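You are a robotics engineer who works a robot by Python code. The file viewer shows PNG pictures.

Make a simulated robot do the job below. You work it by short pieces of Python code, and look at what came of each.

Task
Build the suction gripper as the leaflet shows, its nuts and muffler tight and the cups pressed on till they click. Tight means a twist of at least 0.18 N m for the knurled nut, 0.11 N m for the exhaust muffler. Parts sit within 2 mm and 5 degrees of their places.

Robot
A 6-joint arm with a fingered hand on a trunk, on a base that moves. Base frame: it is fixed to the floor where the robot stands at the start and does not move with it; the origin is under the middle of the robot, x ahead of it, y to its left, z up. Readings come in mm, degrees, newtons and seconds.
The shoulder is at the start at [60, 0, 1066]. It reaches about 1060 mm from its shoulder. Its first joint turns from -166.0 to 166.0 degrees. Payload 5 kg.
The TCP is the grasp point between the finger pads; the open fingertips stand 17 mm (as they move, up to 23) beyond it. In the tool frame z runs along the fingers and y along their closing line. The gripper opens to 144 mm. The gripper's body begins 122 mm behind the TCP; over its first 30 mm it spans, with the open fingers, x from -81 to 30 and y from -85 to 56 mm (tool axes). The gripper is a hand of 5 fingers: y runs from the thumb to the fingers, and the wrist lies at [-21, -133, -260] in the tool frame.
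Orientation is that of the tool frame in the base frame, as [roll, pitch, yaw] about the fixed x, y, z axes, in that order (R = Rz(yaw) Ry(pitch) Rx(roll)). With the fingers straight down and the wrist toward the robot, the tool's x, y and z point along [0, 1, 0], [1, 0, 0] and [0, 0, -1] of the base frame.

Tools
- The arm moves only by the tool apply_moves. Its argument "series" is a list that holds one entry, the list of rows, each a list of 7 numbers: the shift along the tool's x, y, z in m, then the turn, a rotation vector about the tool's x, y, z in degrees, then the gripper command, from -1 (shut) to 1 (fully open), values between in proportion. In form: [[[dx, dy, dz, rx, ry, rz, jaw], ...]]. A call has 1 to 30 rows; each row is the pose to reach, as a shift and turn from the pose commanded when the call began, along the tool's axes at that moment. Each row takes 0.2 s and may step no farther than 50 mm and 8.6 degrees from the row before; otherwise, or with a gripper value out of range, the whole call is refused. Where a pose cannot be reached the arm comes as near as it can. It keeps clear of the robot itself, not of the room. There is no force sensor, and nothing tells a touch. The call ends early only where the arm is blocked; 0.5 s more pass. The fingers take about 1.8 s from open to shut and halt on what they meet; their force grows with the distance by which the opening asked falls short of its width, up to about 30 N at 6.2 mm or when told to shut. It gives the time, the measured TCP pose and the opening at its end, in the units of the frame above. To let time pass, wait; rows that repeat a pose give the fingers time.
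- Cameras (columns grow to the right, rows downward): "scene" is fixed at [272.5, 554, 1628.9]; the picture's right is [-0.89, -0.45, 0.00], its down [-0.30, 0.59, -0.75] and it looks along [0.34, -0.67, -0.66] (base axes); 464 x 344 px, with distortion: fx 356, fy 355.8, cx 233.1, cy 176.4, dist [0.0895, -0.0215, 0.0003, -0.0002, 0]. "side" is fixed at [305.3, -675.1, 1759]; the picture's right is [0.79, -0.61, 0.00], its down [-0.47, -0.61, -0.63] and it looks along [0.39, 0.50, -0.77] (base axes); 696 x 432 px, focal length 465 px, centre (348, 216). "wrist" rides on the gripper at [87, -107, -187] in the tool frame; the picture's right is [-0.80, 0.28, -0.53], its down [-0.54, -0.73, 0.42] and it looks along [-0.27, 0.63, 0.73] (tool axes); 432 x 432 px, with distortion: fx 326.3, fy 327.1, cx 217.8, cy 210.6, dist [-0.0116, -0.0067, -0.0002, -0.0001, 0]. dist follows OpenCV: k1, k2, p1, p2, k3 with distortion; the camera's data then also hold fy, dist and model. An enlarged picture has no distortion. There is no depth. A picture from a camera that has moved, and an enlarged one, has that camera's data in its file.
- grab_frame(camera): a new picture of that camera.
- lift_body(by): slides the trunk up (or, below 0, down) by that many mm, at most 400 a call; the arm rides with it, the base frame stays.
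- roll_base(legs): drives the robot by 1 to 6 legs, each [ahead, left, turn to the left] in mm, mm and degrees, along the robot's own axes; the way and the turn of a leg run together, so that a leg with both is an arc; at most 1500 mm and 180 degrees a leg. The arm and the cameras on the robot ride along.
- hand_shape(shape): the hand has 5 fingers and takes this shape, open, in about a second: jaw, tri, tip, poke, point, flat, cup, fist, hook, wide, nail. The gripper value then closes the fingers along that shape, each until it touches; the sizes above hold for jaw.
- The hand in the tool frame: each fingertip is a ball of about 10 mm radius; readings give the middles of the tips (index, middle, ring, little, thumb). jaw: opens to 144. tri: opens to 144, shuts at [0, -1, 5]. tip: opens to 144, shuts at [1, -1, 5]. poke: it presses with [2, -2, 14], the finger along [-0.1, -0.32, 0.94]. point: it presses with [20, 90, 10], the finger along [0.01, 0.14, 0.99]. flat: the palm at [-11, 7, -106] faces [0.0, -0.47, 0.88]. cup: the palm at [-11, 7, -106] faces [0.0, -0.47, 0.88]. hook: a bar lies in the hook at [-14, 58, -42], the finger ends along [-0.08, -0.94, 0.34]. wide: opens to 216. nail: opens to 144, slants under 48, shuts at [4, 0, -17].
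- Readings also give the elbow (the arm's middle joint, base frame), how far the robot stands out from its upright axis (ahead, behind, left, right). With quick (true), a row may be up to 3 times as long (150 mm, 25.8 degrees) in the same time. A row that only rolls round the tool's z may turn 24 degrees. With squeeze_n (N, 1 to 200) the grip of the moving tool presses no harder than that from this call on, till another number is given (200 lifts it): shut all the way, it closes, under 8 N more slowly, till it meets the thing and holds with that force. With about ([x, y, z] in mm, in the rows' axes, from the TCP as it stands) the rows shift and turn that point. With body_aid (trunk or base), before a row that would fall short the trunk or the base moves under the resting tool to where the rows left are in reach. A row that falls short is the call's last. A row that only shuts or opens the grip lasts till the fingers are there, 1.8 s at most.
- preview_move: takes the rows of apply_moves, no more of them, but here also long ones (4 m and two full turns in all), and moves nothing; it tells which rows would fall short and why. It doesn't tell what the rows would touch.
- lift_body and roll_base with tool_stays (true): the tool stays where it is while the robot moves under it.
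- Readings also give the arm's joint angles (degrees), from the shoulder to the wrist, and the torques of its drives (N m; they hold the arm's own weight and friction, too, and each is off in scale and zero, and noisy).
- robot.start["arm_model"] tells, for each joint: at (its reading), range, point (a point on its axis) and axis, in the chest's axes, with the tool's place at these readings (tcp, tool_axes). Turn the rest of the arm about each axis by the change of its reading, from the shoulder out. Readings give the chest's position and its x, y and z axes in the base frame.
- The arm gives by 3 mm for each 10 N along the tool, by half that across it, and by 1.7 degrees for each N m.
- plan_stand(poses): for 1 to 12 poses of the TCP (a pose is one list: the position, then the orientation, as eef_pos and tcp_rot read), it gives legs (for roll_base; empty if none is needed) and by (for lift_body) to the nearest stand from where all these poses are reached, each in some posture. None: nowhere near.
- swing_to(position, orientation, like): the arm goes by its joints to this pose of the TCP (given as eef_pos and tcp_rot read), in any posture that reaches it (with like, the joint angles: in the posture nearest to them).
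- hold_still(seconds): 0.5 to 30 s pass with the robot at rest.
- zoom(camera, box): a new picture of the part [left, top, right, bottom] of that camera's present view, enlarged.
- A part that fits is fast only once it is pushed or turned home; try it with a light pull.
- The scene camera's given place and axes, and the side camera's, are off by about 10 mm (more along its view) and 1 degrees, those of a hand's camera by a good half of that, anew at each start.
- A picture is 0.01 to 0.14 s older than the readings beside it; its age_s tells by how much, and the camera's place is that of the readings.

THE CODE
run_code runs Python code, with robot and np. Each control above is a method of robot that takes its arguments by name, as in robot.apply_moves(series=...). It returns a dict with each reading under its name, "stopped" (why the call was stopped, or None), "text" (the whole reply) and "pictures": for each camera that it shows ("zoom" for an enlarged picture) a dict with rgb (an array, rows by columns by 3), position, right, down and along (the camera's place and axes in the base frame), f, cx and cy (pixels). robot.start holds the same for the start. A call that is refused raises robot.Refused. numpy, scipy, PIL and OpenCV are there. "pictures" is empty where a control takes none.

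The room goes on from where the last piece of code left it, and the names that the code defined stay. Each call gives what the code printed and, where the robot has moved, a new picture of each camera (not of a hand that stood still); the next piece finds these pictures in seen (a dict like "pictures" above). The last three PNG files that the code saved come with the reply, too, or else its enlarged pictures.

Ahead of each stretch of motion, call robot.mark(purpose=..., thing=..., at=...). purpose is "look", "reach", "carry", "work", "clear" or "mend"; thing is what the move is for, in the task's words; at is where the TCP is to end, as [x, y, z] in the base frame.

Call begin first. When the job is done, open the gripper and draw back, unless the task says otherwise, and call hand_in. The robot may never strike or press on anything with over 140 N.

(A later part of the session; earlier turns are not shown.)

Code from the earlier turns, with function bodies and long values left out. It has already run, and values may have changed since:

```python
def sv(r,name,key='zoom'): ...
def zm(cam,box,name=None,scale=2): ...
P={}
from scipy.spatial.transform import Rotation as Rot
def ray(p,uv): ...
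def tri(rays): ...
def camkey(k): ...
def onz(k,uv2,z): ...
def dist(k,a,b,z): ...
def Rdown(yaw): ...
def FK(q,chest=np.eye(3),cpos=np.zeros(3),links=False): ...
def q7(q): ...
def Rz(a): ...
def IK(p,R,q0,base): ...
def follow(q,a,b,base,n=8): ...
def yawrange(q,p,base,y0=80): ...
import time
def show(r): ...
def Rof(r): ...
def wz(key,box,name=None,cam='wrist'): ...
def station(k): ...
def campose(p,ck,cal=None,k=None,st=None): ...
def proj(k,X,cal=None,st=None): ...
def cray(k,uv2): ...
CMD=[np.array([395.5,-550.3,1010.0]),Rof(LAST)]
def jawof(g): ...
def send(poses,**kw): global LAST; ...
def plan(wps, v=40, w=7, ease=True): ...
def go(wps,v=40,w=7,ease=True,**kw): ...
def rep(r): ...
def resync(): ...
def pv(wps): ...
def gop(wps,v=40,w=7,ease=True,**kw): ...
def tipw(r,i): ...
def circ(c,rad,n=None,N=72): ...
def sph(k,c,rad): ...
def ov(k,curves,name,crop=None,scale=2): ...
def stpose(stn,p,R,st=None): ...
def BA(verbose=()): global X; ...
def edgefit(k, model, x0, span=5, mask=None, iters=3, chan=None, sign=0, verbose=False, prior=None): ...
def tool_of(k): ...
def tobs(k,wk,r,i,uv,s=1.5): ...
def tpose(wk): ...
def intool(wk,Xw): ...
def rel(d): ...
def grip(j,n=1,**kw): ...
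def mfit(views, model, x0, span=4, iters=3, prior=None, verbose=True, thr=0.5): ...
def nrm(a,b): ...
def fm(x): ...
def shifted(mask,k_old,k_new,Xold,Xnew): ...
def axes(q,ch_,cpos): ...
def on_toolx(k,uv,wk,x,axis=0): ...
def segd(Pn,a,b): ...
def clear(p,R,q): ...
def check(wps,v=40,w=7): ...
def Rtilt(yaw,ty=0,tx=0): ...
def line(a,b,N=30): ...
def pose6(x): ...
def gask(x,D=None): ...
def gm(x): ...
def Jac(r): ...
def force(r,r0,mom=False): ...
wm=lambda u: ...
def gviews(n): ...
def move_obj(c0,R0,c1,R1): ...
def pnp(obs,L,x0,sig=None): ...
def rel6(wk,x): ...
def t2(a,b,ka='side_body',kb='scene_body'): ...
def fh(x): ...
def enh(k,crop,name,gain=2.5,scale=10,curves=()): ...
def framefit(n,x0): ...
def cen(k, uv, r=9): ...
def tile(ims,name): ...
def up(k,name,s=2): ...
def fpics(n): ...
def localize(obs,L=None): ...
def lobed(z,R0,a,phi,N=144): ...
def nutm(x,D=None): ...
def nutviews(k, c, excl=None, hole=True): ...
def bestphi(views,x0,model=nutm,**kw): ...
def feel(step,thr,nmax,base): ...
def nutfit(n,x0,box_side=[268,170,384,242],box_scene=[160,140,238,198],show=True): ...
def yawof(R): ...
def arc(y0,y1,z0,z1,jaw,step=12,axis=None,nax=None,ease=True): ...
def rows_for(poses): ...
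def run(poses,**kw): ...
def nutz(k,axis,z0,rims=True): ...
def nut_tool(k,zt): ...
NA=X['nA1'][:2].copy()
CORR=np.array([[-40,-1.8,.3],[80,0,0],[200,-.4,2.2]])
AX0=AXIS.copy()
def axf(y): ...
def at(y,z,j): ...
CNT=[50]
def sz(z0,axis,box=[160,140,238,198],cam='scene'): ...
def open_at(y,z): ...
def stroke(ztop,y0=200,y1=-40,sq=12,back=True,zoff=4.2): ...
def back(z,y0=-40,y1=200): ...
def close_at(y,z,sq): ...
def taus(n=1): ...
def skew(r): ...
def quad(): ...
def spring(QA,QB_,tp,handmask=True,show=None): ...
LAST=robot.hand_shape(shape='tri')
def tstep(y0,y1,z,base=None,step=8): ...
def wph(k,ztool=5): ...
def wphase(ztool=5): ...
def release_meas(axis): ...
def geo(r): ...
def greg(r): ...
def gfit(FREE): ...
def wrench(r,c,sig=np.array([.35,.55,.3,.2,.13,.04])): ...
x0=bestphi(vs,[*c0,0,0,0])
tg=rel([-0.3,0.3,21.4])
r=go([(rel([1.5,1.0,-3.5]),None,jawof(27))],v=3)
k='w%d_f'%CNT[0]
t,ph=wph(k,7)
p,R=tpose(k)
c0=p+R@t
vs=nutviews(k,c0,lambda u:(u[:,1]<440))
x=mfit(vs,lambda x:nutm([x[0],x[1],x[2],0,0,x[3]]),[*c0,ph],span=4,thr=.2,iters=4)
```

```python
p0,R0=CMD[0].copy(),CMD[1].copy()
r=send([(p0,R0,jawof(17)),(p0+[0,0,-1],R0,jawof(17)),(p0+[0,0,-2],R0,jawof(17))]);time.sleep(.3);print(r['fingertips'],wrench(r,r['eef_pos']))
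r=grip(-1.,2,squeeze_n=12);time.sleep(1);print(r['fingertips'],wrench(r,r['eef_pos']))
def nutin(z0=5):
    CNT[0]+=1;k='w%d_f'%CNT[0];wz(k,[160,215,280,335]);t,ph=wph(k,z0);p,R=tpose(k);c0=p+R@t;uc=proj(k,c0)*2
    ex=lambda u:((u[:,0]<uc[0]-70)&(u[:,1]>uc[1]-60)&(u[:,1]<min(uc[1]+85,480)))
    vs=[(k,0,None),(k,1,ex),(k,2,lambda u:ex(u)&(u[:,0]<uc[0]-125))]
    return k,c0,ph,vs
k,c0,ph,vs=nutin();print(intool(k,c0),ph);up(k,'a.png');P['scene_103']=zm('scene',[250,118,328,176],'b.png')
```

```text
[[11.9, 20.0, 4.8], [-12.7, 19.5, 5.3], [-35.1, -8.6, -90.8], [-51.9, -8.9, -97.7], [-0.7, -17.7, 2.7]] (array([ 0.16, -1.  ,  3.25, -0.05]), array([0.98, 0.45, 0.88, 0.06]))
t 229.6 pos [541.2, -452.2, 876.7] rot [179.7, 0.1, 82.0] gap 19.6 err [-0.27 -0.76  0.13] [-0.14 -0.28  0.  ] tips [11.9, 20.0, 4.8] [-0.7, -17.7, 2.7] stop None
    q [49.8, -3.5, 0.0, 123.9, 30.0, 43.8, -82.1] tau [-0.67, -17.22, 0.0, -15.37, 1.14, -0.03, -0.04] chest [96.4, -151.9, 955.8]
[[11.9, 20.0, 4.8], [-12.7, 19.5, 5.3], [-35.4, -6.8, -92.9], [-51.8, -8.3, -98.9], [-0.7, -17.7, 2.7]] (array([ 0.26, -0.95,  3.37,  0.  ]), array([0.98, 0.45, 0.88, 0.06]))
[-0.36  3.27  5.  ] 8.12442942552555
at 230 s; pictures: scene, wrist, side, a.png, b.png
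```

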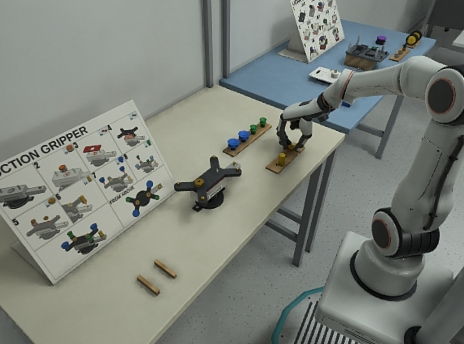

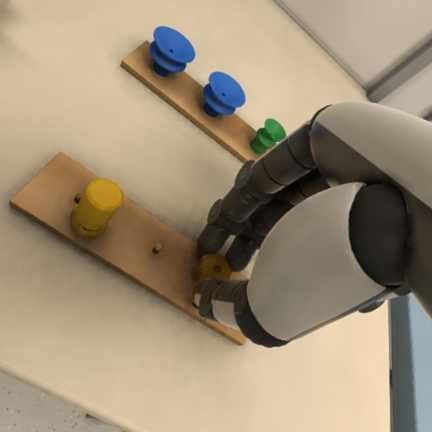

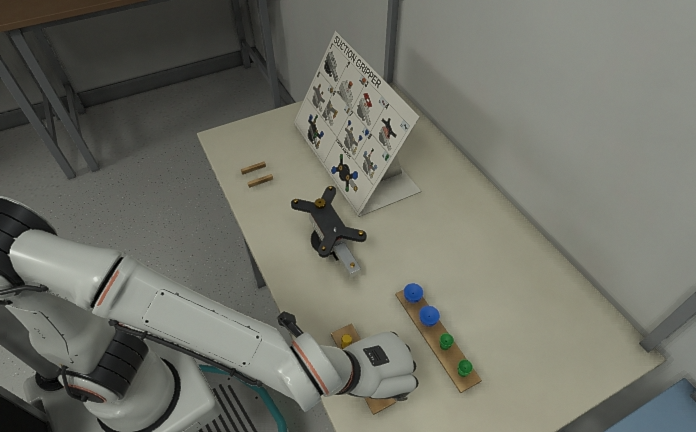

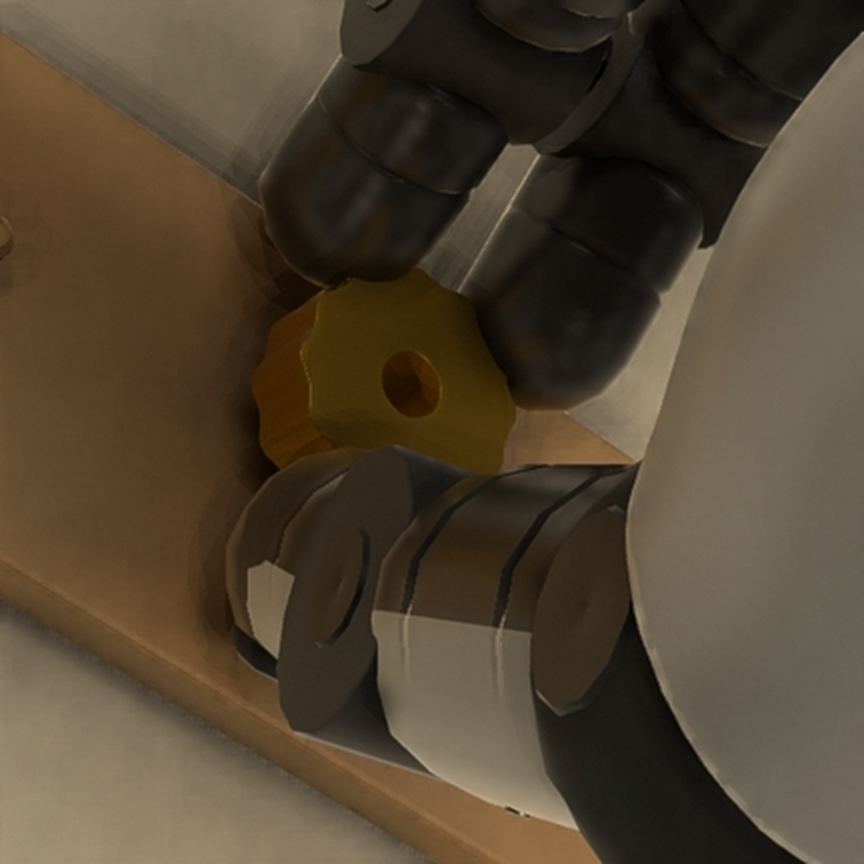

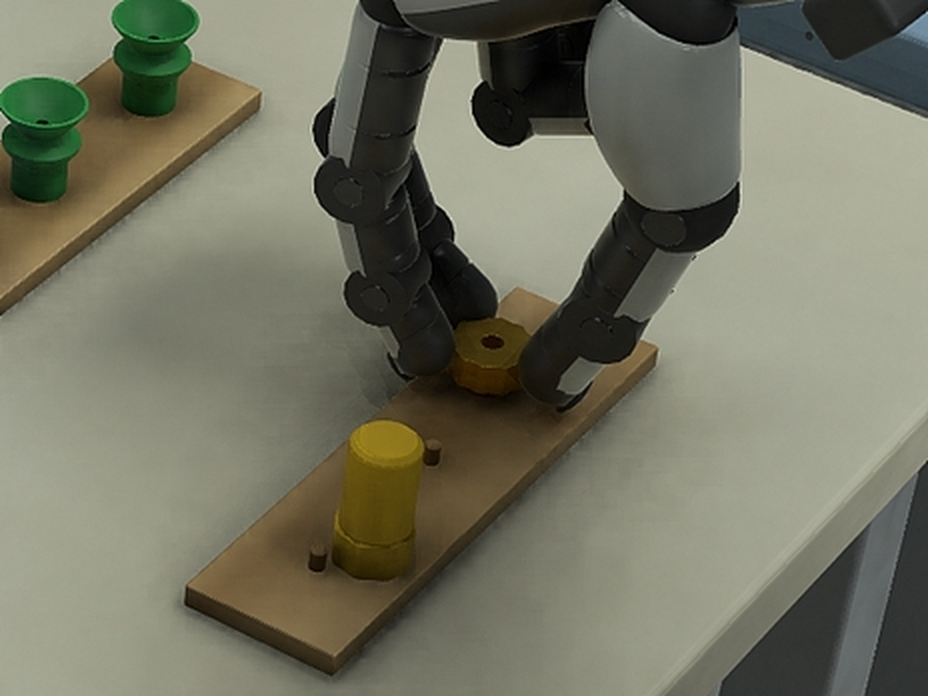

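```python
robot.mark(purpose="carry",thing="second knurled nut",at=[672,-147,960])
r=go([(CMD[0]+[0,0,30],None,None)],v=12);time.sleep(1);print(r['fingertips'])
k,c0,ph,vs=nutin();print(intool(k,c0),ph);up(k,'a.png');P['scene_104']=zm('scene',[250,118,328,176],'b.png')
```

```text
t 230.9 pos [543.1, -451.3, 906.6] rot [179.8, 0.1, 82.0] gap 18.8 err [1.63 0.14 0.03] [-0.13 -0.18  0.  ] tips [12.1, 19.2, 4.5] [0.1, -17.5, 4.4] stop None
    q [49.7, -5.3, 0.0, 121.3, 25.3, 47.8, -78.6] tau [-0.71, -17.84, 0.34, -17.73, 1.49, -0.29, 0.04] chest [96.5, -151.8, 955.7]
[[12.1, 19.2, 4.5], [-12.7, 19.5, 5.3], [-34.9, -6.7, -93.5], [-51.8, -8.3, -98.9], [0.1, -17.5, 4.4]]
[-0.21  2.56  5.  ] 8.078712059528353
at 231 s; pictures: scene, wrist, side, a.png, b.png
```

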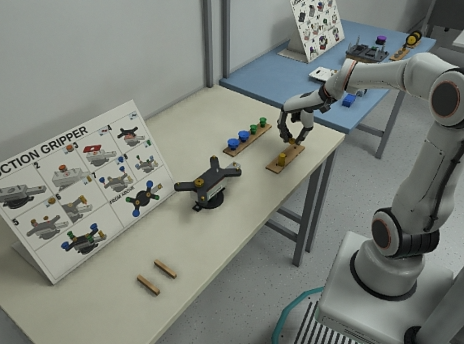

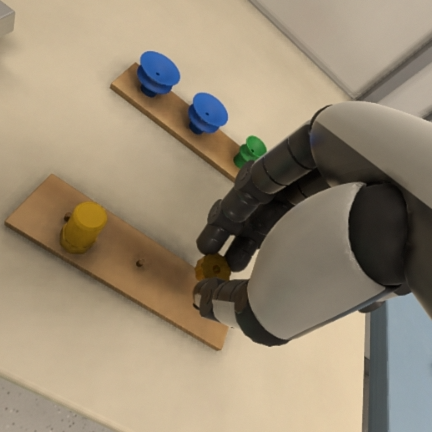

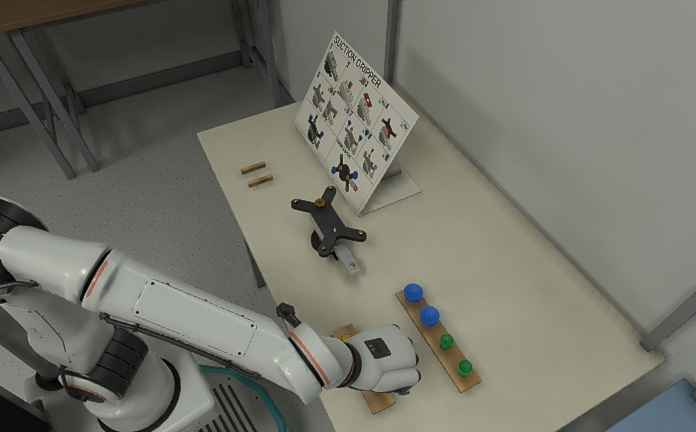

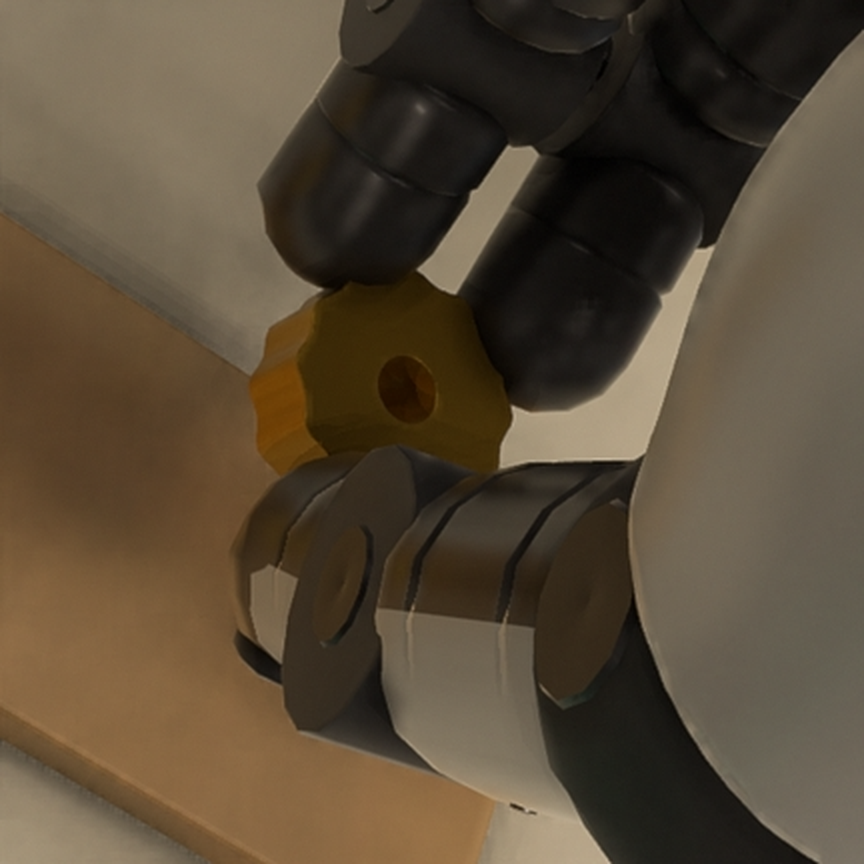

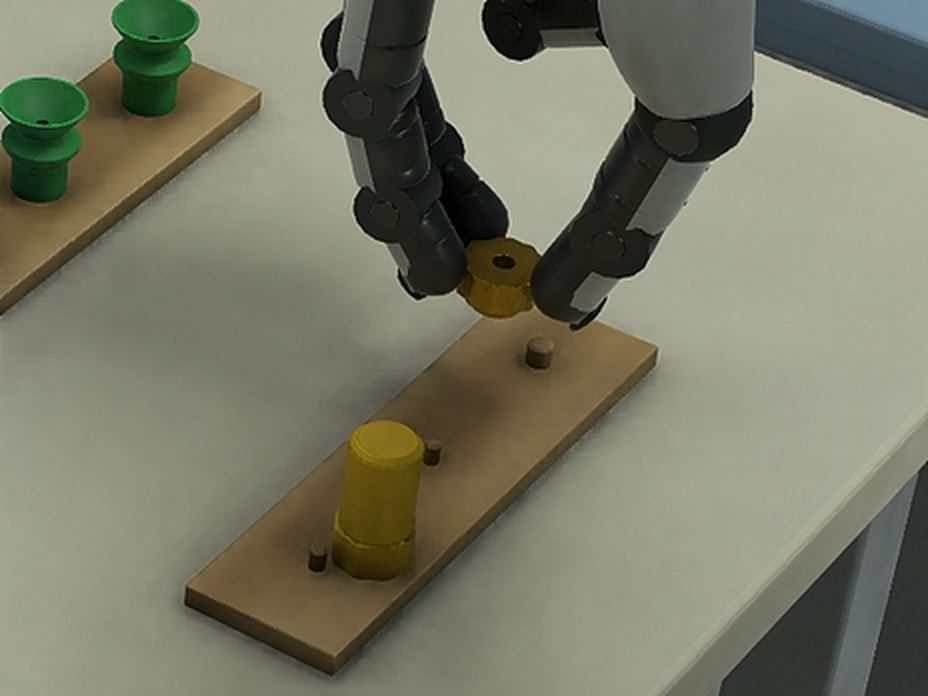

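```python
P['scene_105']=zm('scene',[170,150,248,208]);P['side_105']=zm('side',[288,205,404,277]);P['side_106']=zm('side',[268,170,384,242])
NB=X['studB'].copy();NAX=np.array([-0.2,2.6,0]);R80=Rdown(80)
hov=np.r_[NB[:2]+[0.7,-0.8],967]-R80@NAX
wps=[([560,-400,955],82,None),([640,-225,990],80,None),(hov+[0,0,12],80,None),(hov,80,None)]
r=gop(wps);time.sleep(1);RB=r
k,c0,ph,vs=nutin();print(intool(k,c0),ph);up(k,'a.png');kw=k
P['scene_107']=zm('scene',[175,140,253,198],'b.png');P['side_107']=zm('side',[282,190,398,262],'c.png')
print(LAST["joints allow a turn about the tool's z of"])
```

```text
t 234.5 pos [670.4, -146.0, 967.4] rot [-179.8, 0.1, 80.2] gap 18.7 err [0.25 1.3  0.4 ] [-0.06  0.21  0.2 ] tips [12.1, 19.2, 4.5] [0.1, -17.5, 4.4] stop None
    q [-1.5, -10.2, 0.0, 117.2, -22.2, 43.2, 6.4] tau [-0.34, -17.44, 0.33, -19.31, -0.41, -2.03, -0.01] chest [95.5, -150.8, 954.7]
[-0.19  2.49  5.  ] 4.823446827538388
[140.0, -120.0]
at 234 s; pictures: scene, wrist, side, a.png, b.png, c.png
```

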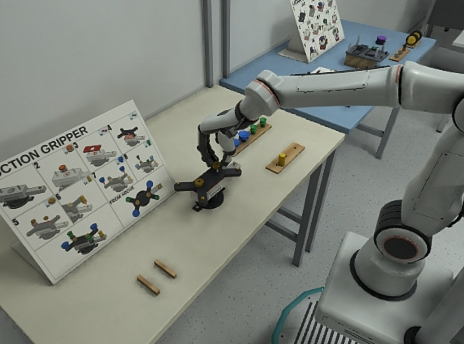

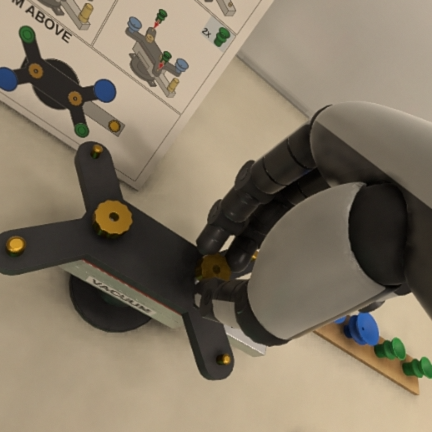

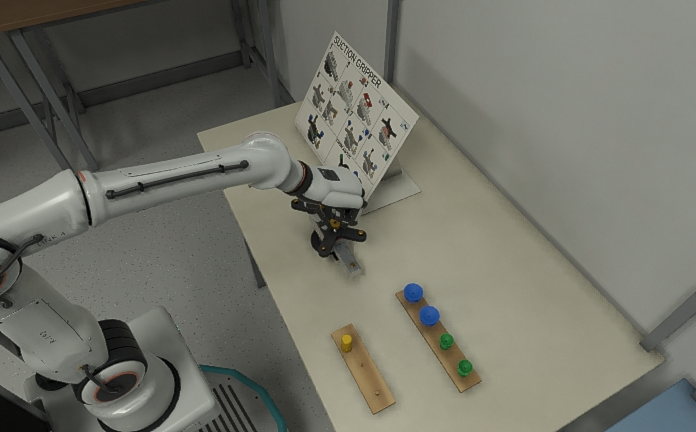

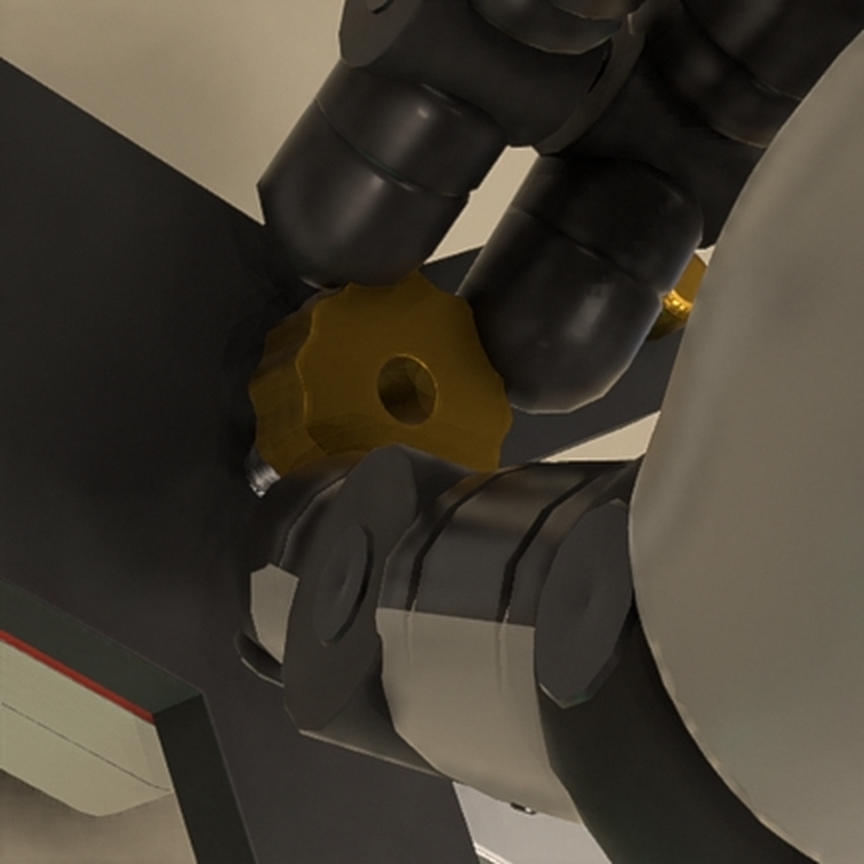

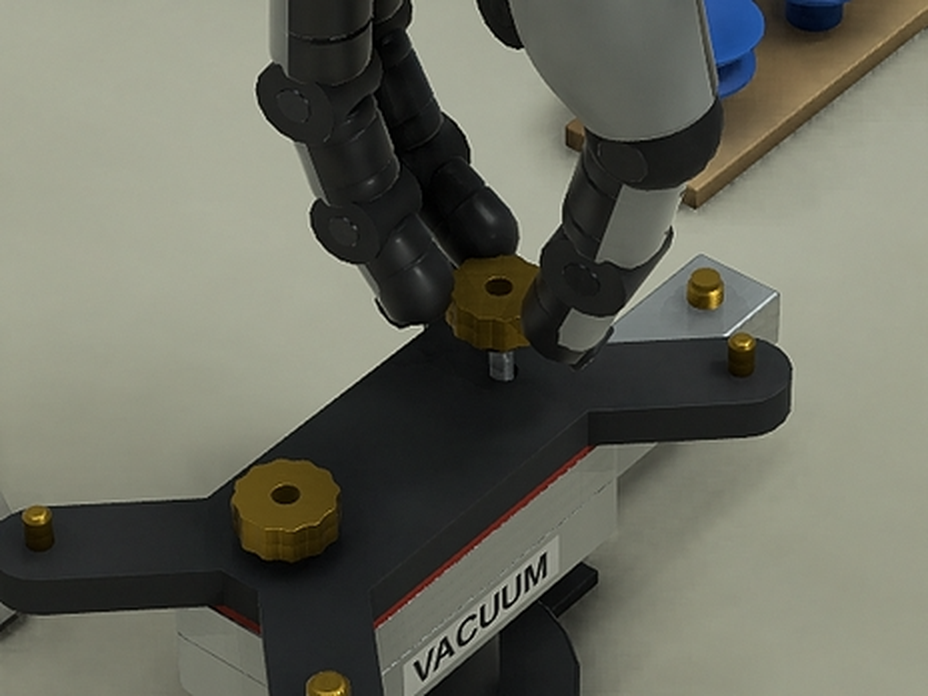

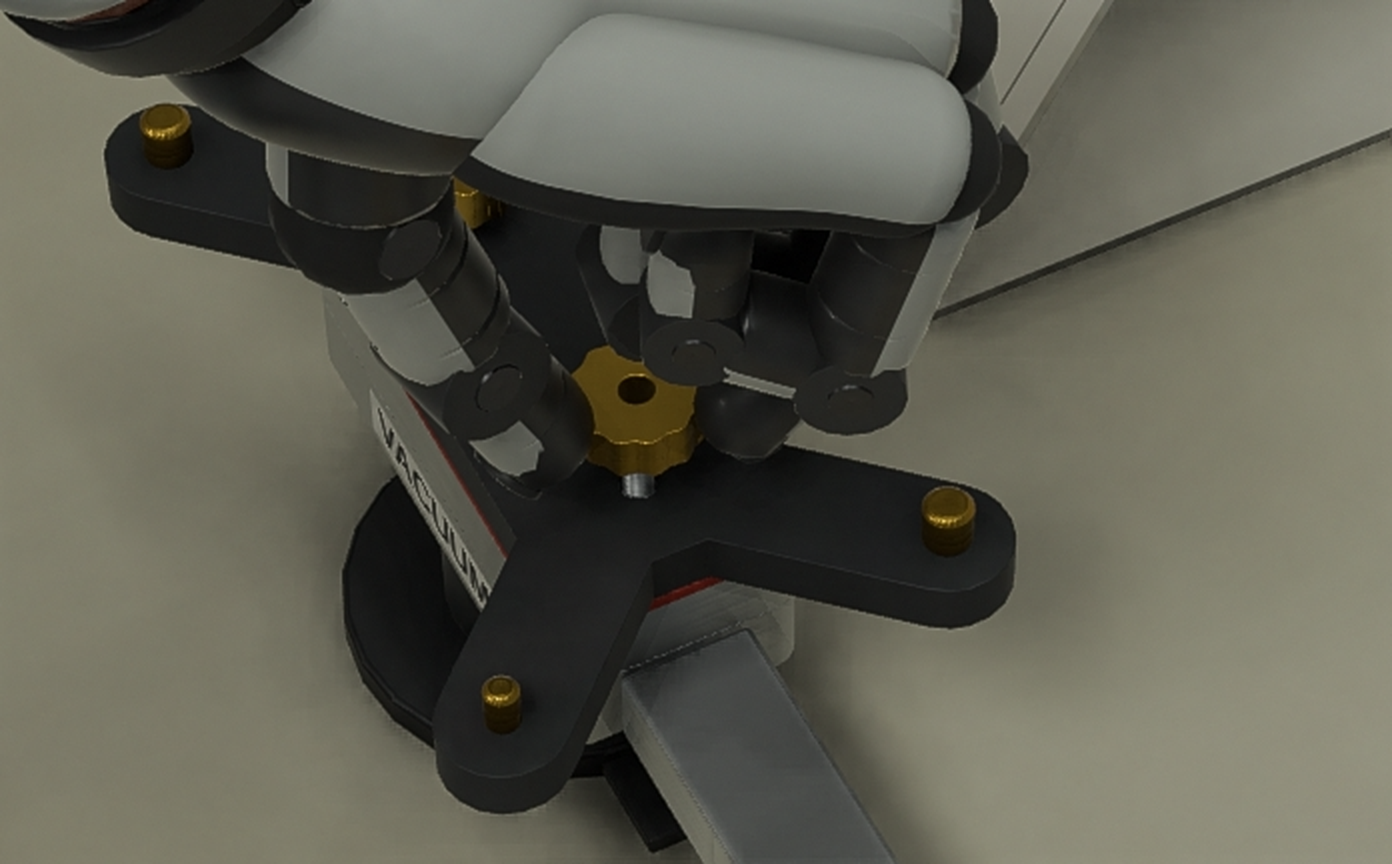

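```python
c=tri([cray('scene_107',(499,286)),cray('side_107',(636,389))]);print(c)
c=c[0] if isinstance(c,tuple) else c
vs=[('scene_107',0,None),('scene_107',1,lambda u:((u[:,1]>300)&(u[:,0]>455)&(u[:,0]<520))|((u[:,1]<275)&(u[:,0]>460)&(u[:,0]<535))),('scene_107',2,lambda u:(u[:,1]>325)&(u[:,0]<525)&(u[:,0]>452)),
    ('side_107',0,None),('side_107',1,lambda u:((u[:,1]>405)&(u[:,0]>598))|((u[:,0]<608)&(u[:,1]<368))),('side_107',2,lambda u:(u[:,1]>445)&(u[:,0]>592))]
x0=bestphi(vs,[*c,0,0,0]);x=mfit(vs,nutm,x0,span=3,thr=.2,iters=4);print(x)
Rn=Rot.from_rotvec(np.radians([x[3],x[4],0])).as_matrix();bot=x[:3]-Rn[:,2]*15.8;print('bottom',bot,'stud',NB)
ov('scene_107',nutm(x)+[circ(np.r_[NB[:2],933],3)],'a.png',(420,230,600,410),4);ov('side_107',nutm(x)+[circ(np.r_[NB[:2],933],3)],'b.png',(540,320,740,520),4)
```

```text
(array([ 672.19, -147.31,  960.31]), [np.float64(0.18129298467398683), np.float64(0.18129298467391283)])
[('scene_107', 0, 36, 0.2), ('scene_107', 1, 70, 0.22), ('scene_107', 2, 41, 0.21), ('side_107', 0, 36, 0.21), ('side_107', 1, 54, 0.18), ('side_107', 2, 42, 0.18)]
[ 672.19 -147.37  959.87    0.34   -3.98    6.97]
bottom [ 673.29 -147.28  944.11] stud [ 671.98 -147.15  940.44]
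at 234 s; pictures: a.png, b.png
```

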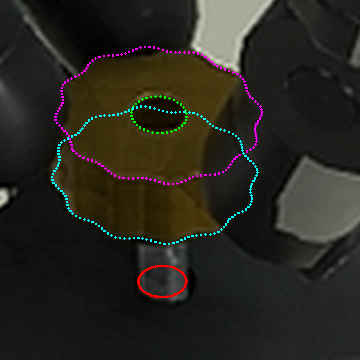

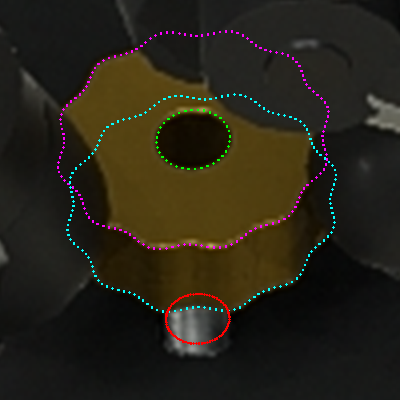

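```python
def relevel(x,bot,goal):
    Rc=Rot.from_rotvec(np.radians([-x[3],-x[4],0])).as_matrix()
    return (np.array(goal)+Rc@(CMD[0]-bot),Rc@CMD[1])
p,R=relevel(x,bot,[NB[0],NB[1],941.8]);print(p-CMD[0])
r=go([(p,R,None)],v=3,w=2.5);time.sleep(1);RB=r
def fitB(x0,n):
    ks,kc='side_%d'%n,'scene_%d'%n;P[kc]=zm('scene',[175,140,253,198]);P[ks]=zm('side',[282,190,398,262])
    a=proj(kc,x0[:3])*2-[499,286];b=proj(ks,x0[:3])*2-[636,389]
    sh=lambda f,d:(lambda u:f(u-d))
    vs=[(kc,0,None),(kc,1,sh(lambda u:((u[:,1]>300)&(u[:,0]>455)&(u[:,0]<520))|((u[:,1]<275)&(u[:,0]>460)&(u[:,0]<535)),a)),(kc,2,sh(lambda u:(u[:,1]>325)&(u[:,0]<525)&(u[:,0]>452),a)),
    (ks,0,None),(ks,1,sh(lambda u:((u[:,1]>405)&(u[:,0]>598))|((u[:,0]<608)&(u[:,1]<368)),b)),(ks,2,sh(lambda u:(u[:,1]>445)&(u[:,0]>592),b))]
    x=mfit(vs,nutm,x0,span=4,thr=.2,iters=5);bot=x[:3]-Rot.from_rotvec(np.radians([x[3],x[4],0])).as_matrix()[:,2]*15.8;print(x,'bottom',bot)
    ov(kc,nutm(x),'a.png',(420,240,600,420),4);ov(ks,nutm(x),'b.png',(540,320,740,520),4);return x,bot
x,bot=fitB(np.array([672,-147.2,957.6,0,0,7]),108)
```

```text
[ 0.28  0.26 -2.15]
t 235.6 pos [671.3, -147.0, 962.3] rot [-176.1, 1.0, 80.1] gap 18.7 err [ 0.86  0.03 -2.55] [0.03 0.03 0.06] tips [12.1, 19.2, 4.5] [0.1, -17.5, 4.4] stop None
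    q [-1.5, -7.4, 0.0, 114.0, -22.9, 48.1, 3.9] tau [0.0, -18.69, 0.36, -18.9, -0.38, -1.81, -0.02] chest [95.7, -150.8, 954.7]
[('scene_108', 0, 36, 0.2), ('scene_108', 1, 72, 0.18), ('scene_108', 2, 42, 0.23), ('side_108', 0, 17, 1.02), ('side_108', 1, 17, 1.34), ('side_108', 2, 15, 0.98)]
[ 671.73 -147.1   956.5     0.06    0.08    7.  ] bottom [ 671.71 -147.08  940.7 ]
at 236 s; pictures: scene, wrist, side, a.png, b.png
```

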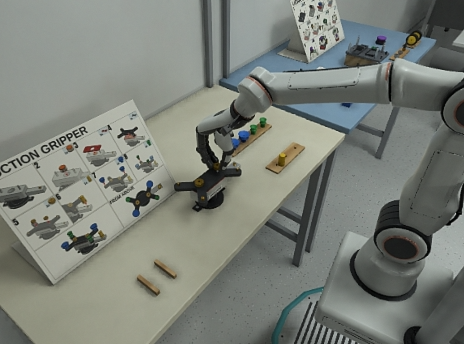

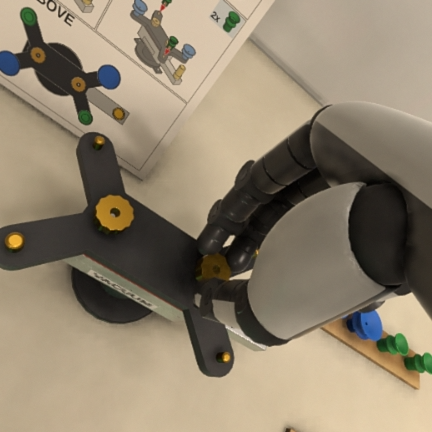

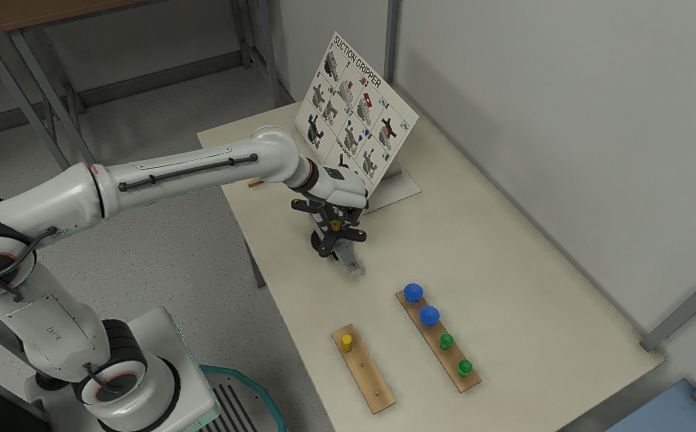

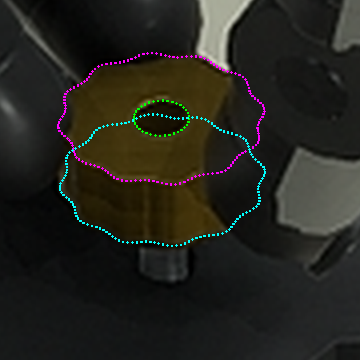

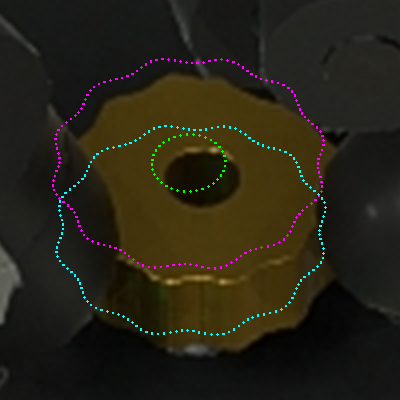

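```python
c,e=tri([cray('scene_108',(501,299)),cray('side_108',(641.5,409))]);print(c,e)
x,bot=fitB(np.array([*c,0,0,7]),108);print(wrench(LAST,c))
```

```text
[ 672.41 -148.44  955.29] [np.float64(0.10908569348713064), np.float64(0.10908569348731646)]
[('scene_108', 0, 36, 0.23), ('scene_108', 1, 73, 0.38), ('scene_108', 2, 42, 0.38), ('side_108', 0, 36, 0.19), ('side_108', 1, 55, 0.2), ('side_108', 2, 38, 0.19)]
[ 672.31 -148.45  955.17    0.4    -0.3     6.93] bottom [ 672.39 -148.34  939.37]
(array([ 0.52,  0.2 , -1.03,  0.05]), array([0.72, 0.52, 0.72, 0.06]))
at 236 s; pictures: a.png, b.png
```

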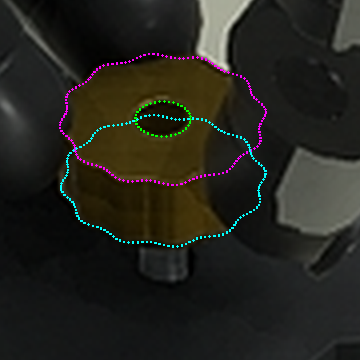

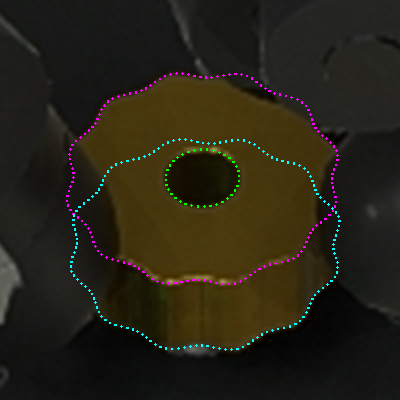

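```python
p0,R0=CMD[0].copy(),CMD[1].copy()
r=send([(p0+[-.3,1.3,0],R0,-1.),(p0+[-.3,1.3,-1.5],R0,-1.),(p0+[-.3,1.2,-3],R0,-1.)]);time.sleep(.8);rep(r);print(wrench(r,c))
x,bot=fitB(np.array([672,-147.3,952.7,0,0,7]),109)
```

```text
t 236.5 pos [669.1, -146.0, 959.6] rot [-176.1, 1.0, 80.1] gap 19.0 err [-1.04 -0.17 -2.25] [0.03 0.03 0.06] tips [12.1, 19.2, 4.5] [0.1, -17.5, 4.4] stop None
    q [-1.6, -7.3, 0.0, 114.3, -22.9, 47.7, 4.2] tau [0.5, -18.33, 0.48, -18.66, -0.57, -2.03, -0.12] chest [95.6, -150.7, 954.7]
(array([-0.48,  1.21, -0.02, -0.03]), array([0.73, 0.52, 0.72, 0.06]))
[('scene_109', 0, 36, 0.21), ('scene_109', 1, 71, 0.38), ('scene_109', 2, 41, 0.41), ('side_109', 0, 36, 0.2), ('side_109', 1, 58, 0.22), ('side_109', 2, 44, 0.1)]
[ 672.16 -147.68  952.79    0.26    0.22    4.75] bottom [ 672.1  -147.61  936.99]
at 236 s; pictures: scene, wrist, side, a.png, b.png
```

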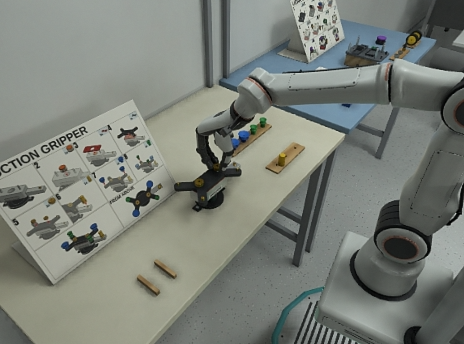

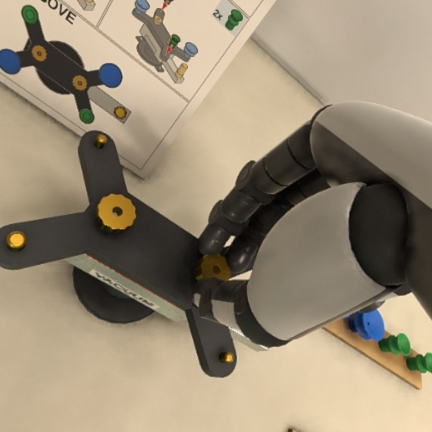

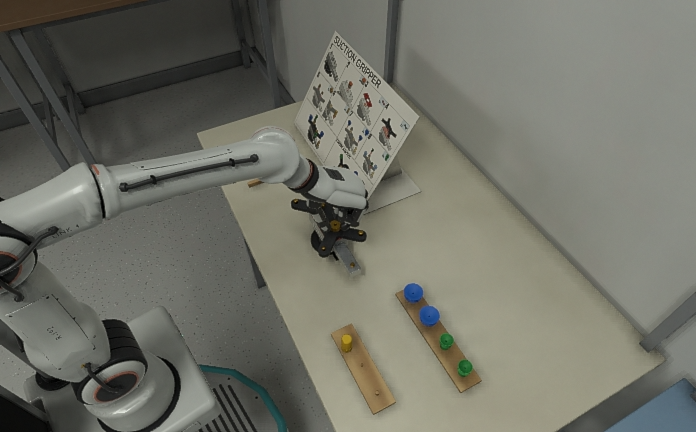

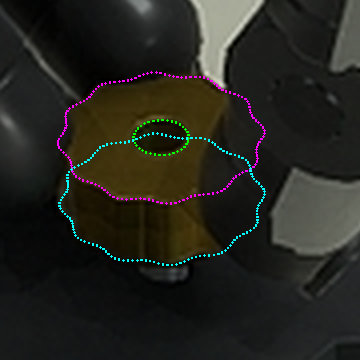

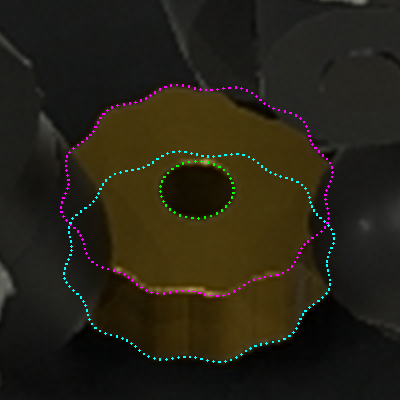

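```python
robot.mark(purpose="work",thing="second knurled nut",at=[672,-147,959])
r=send([(CMD[0]+[0,0,-1.8],CMD[1],-1.)]);time.sleep(.3);print(wrench(r,c))
def spin(ang,dz,nt,step=8,yaw0=80,jaw=-1.):
    p0,R0=CMD[0].copy(),CMD[1].copy();cc=p0+R0@nt;n=int(np.ceil(abs(ang)/step+1));wt=np.array([min(1,(i+1)/2,(n-i)/2) for i in range(n)]);out=[]
    for t in np.cumsum(wt)/wt.sum():
        Rz=Rot.from_euler('z',ang*t,degrees=True).as_matrix();out.append((cc+Rz@(p0-cc)+[0,0,dz*t]+axf(yaw0+ang*t)-axf(yaw0),Rz@R0,jaw))
    return out,cc
ps,cc=spin(-120,-.4,np.array([-.2,2.5,6]));print(cc)
r=run(ps);time.sleep(1);print(wrench(r,c),r['fingertips'])
k,t,ph=wphase(6);print(t,ph);up(k,'a.png');zt,ks=sz(952,NB,[175,140,253,198]);print(zt);up(ks,'b.png')
```

```text
(array([-1.29, -0.22,  1.18,  0.01]), array([0.73, 0.52, 0.72, 0.06]))
[ 672.14 -146.5   953.9 ]
t 240.3 pos [673.7, -144.8, 959.5] rot [-176.2, 0.5, -39.9] gap 20.2 err [ 1.78 -0.   -0.15] [-0.38 -0.36  0.07] tips [12.1, 19.2, 4.5] [0.0, -18.4, 3.4] stop None
    q [-11.0, 23.1, 0.0, 77.4, -70.0, 133.3, 90.3] tau [-1.15, -27.03, 0.77, -12.54, -0.2, 1.29, -0.28] chest [96.1, -150.8, 955.7]
(array([ 4.96, -2.33,  2.66,  0.05]), array([0.73, 0.5 , 0.78, 0.05])) [[12.1, 19.2, 4.5], [-13.1, 18.8, 4.9], [-34.9, -6.7, -93.5], [-51.8, -8.3, -98.9], [0.0, -18.4, 3.4]]
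[0.4  2.57 5.99] 8.485013628268254
951.5550173295229
at 240 s; pictures: scene, wrist, side, a.png, b.png
```

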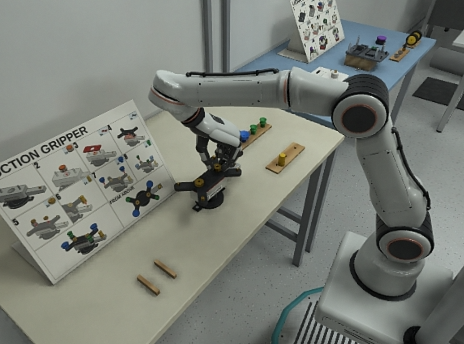

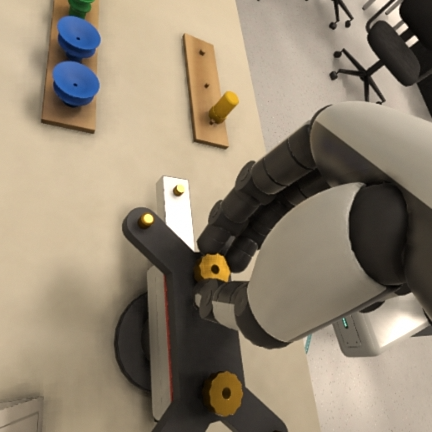

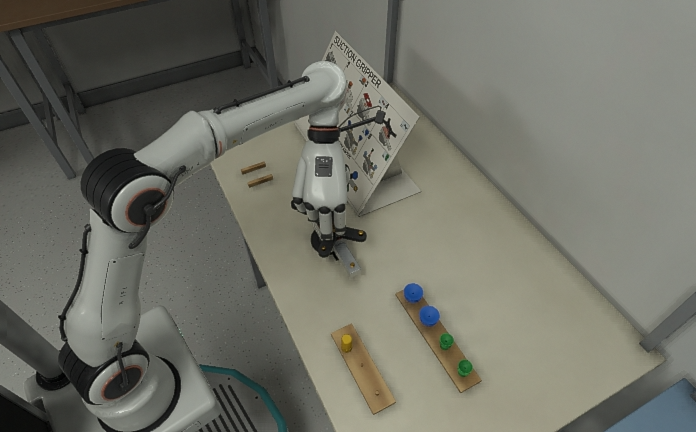

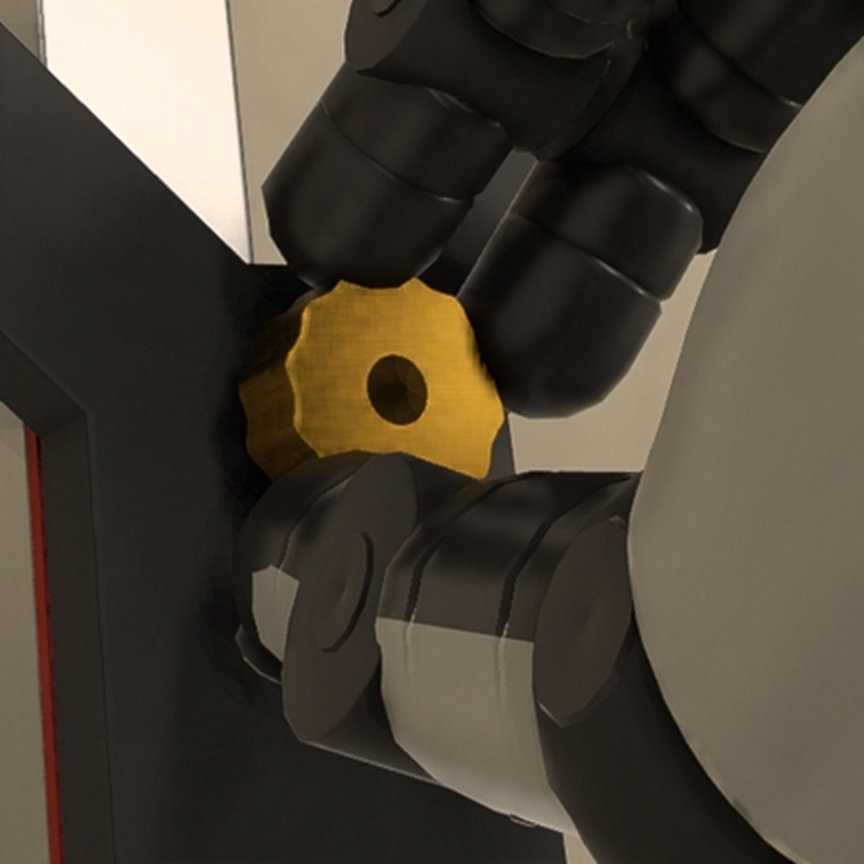

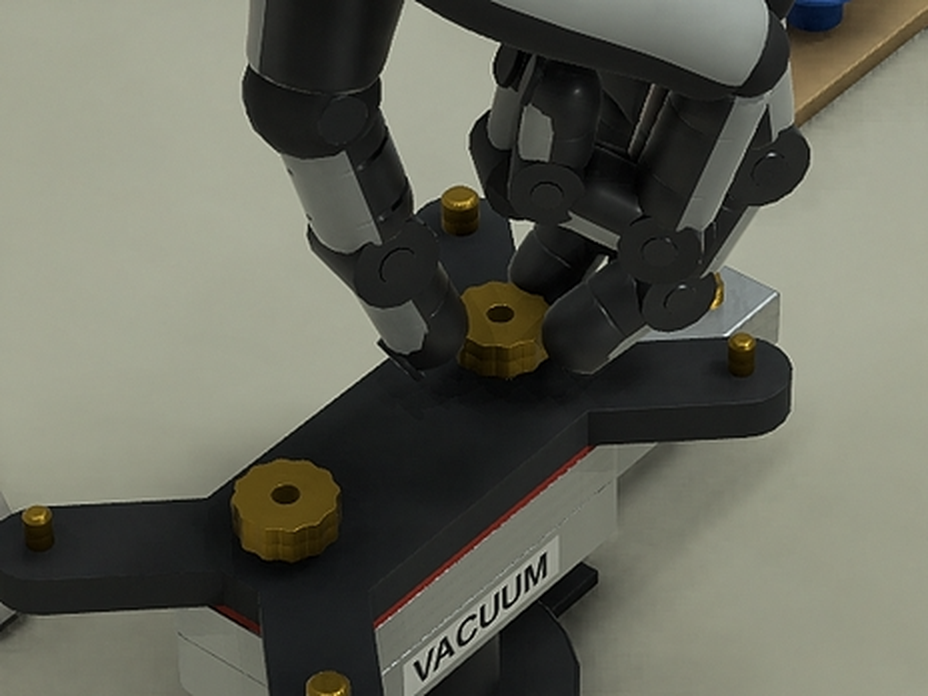

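```python
NA_A,AX0_A,CORR_A=NA.copy(),AX0.copy(),CORR.copy();print(NA_A,AX0_A)
NA=NB.copy();AX0=np.array([672.0,-146.8,0]);CORR=np.array([[-45,0,0],[80,0,0],[195,-.4,1.]]);NAX=np.array([0,0.,0]);OPEN=jawof(40)
BOXB=[175,140,253,198]
z=957.2
r=send([(CMD[0]+[0,0,.5],CMD[1],OPEN)]);time.sleep(.3)
zt,ks=sz(951.6,NB,BOXB);print(zt)
ps=[at(-36,z+.5,OPEN)]+arc(-36,195,z+.5,z,OPEN,22,axis=axf)
r=run(ps);time.sleep(.8)
k,t,ph=wphase(4.5);print(t,ph,wrench(r,NB));up(k,'a.png');zt,ks=sz(951.6,NB,BOXB);print(zt);up(ks,'b.png')
```

```text
[685.62 -68.21] [686.61 -68.98 955.  ]
951.58961291346
t 246.2 pos [670.7, -145.9, 954.3] rot [180.0, 0.4, -165.1] gap 41.0 err [-0.9 -0.1 -2.9] [ 0.1  -0.39 -0.1 ] tips [12.5, 30.5, 6.3] [-1.1, -30.8, 4.3] stop None
    q [11.2, 22.4, 0.0, 80.3, -6.1, 116.3, -157.8] tau [-0.54, -28.77, 0.6, -15.43, 2.14, 1.96, 0.0] chest [95.8, -151.0, 955.7]
[-2.1  -0.57  4.5 ] 5.988577601969572 (array([-0.28, -0.51, -0.43,  0.07]), array([0.67, 0.51, 0.66, 0.08]))
953.9610859680139
at 246 s; pictures: scene, wrist, side, a.png, b.png
```

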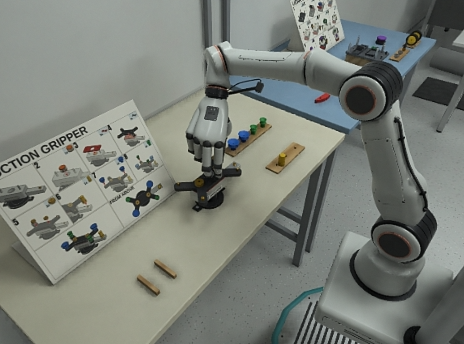

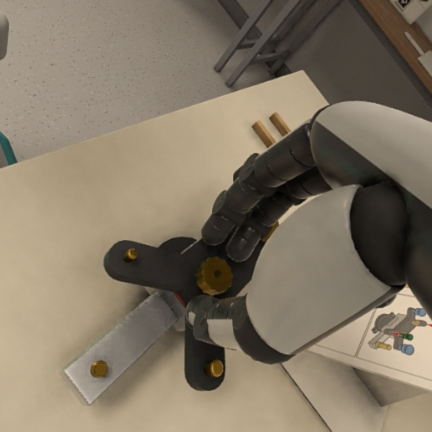

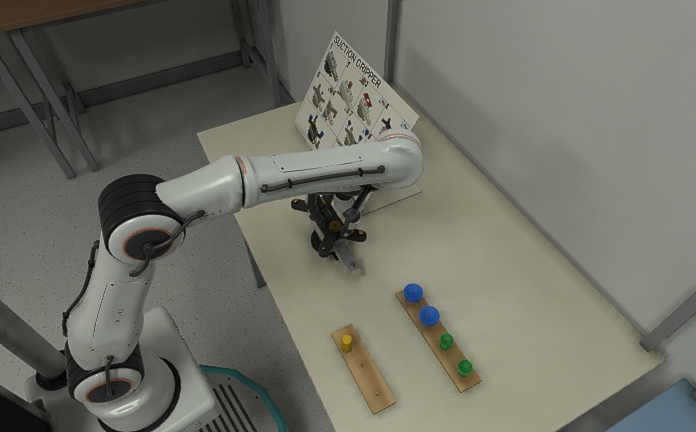

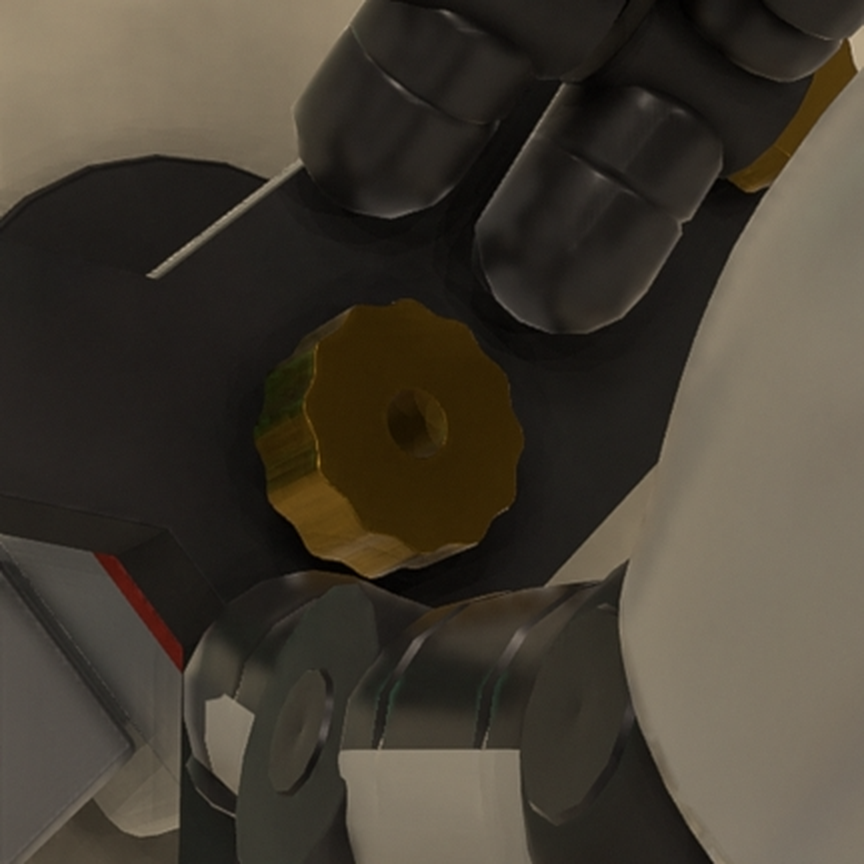

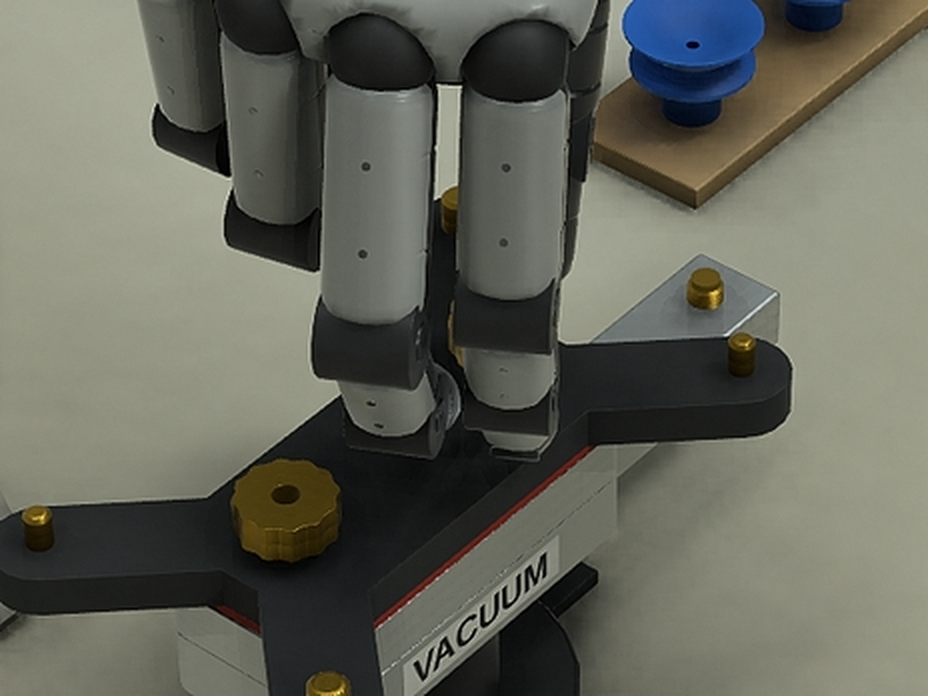

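```python
CORR=np.array([[-45,0,0],[80,-.2,0],[195,1.1,.2]]);NAX=np.array([0,-.7,0])
def zc(top): return max(top+5.5,955.5)
def stroke3(top,y0=195,y1=-45,sq=12):
    dz=(y0-y1)/360;z0,z1=zc(top),zc(top-dz)
    r=send([at(y0,z0,-1.)],squeeze_n=sq);time.sleep(.3);w0=wrench(r,[*NA[:2],top-2])[0]
    r=run(arc(y0,y1,z0,z1,-1.,14,axis=axf));time.sleep(.5)
    k,t,ph=wphase(4);zt,ks=sz(top-dz,NA,BOXB)
    print('start',w0,'end',wrench(r,[*NA[:2],top-2])[0],'nut',t,'phase',round(ph,1),'top',round(zt,2),np.array(r['fingertips'])[[0,1,4]].tolist());return zt,k,ks
top,k,ks=stroke3(951.58);up(k,'a.png');up(ks,'b.png')
```

```text
t 251.5 pos [671.7, -145.5, 956.8] rot [179.9, -0.3, -44.7] gap 14.7 err [0.19 1.79 0.39] [-0.28 -0.14  0.3 ] tips [13.3, 17.4, 5.9] [1.3, -20.7, 3.7] stop None
    q [-11.5, 26.6, 0.0, 74.2, -76.5, 141.7, 89.2] tau [0.95, -30.41, 0.33, -14.26, -2.47, -0.26, 0.02] chest [96.1, -150.4, 955.8]
start [-0.3  -0.57  0.01  0.12] end [ 1.96  2.84 -1.92 -0.08] nut [0.68 0.72 4.  ] phase 9.9 top 950.91 [[13.3, 17.4, 5.9], [-13.1, 14.3, 4.6], [1.3, -20.7, 3.7]]
at 252 s; pictures: scene, wrist, side, a.png, b.png
```

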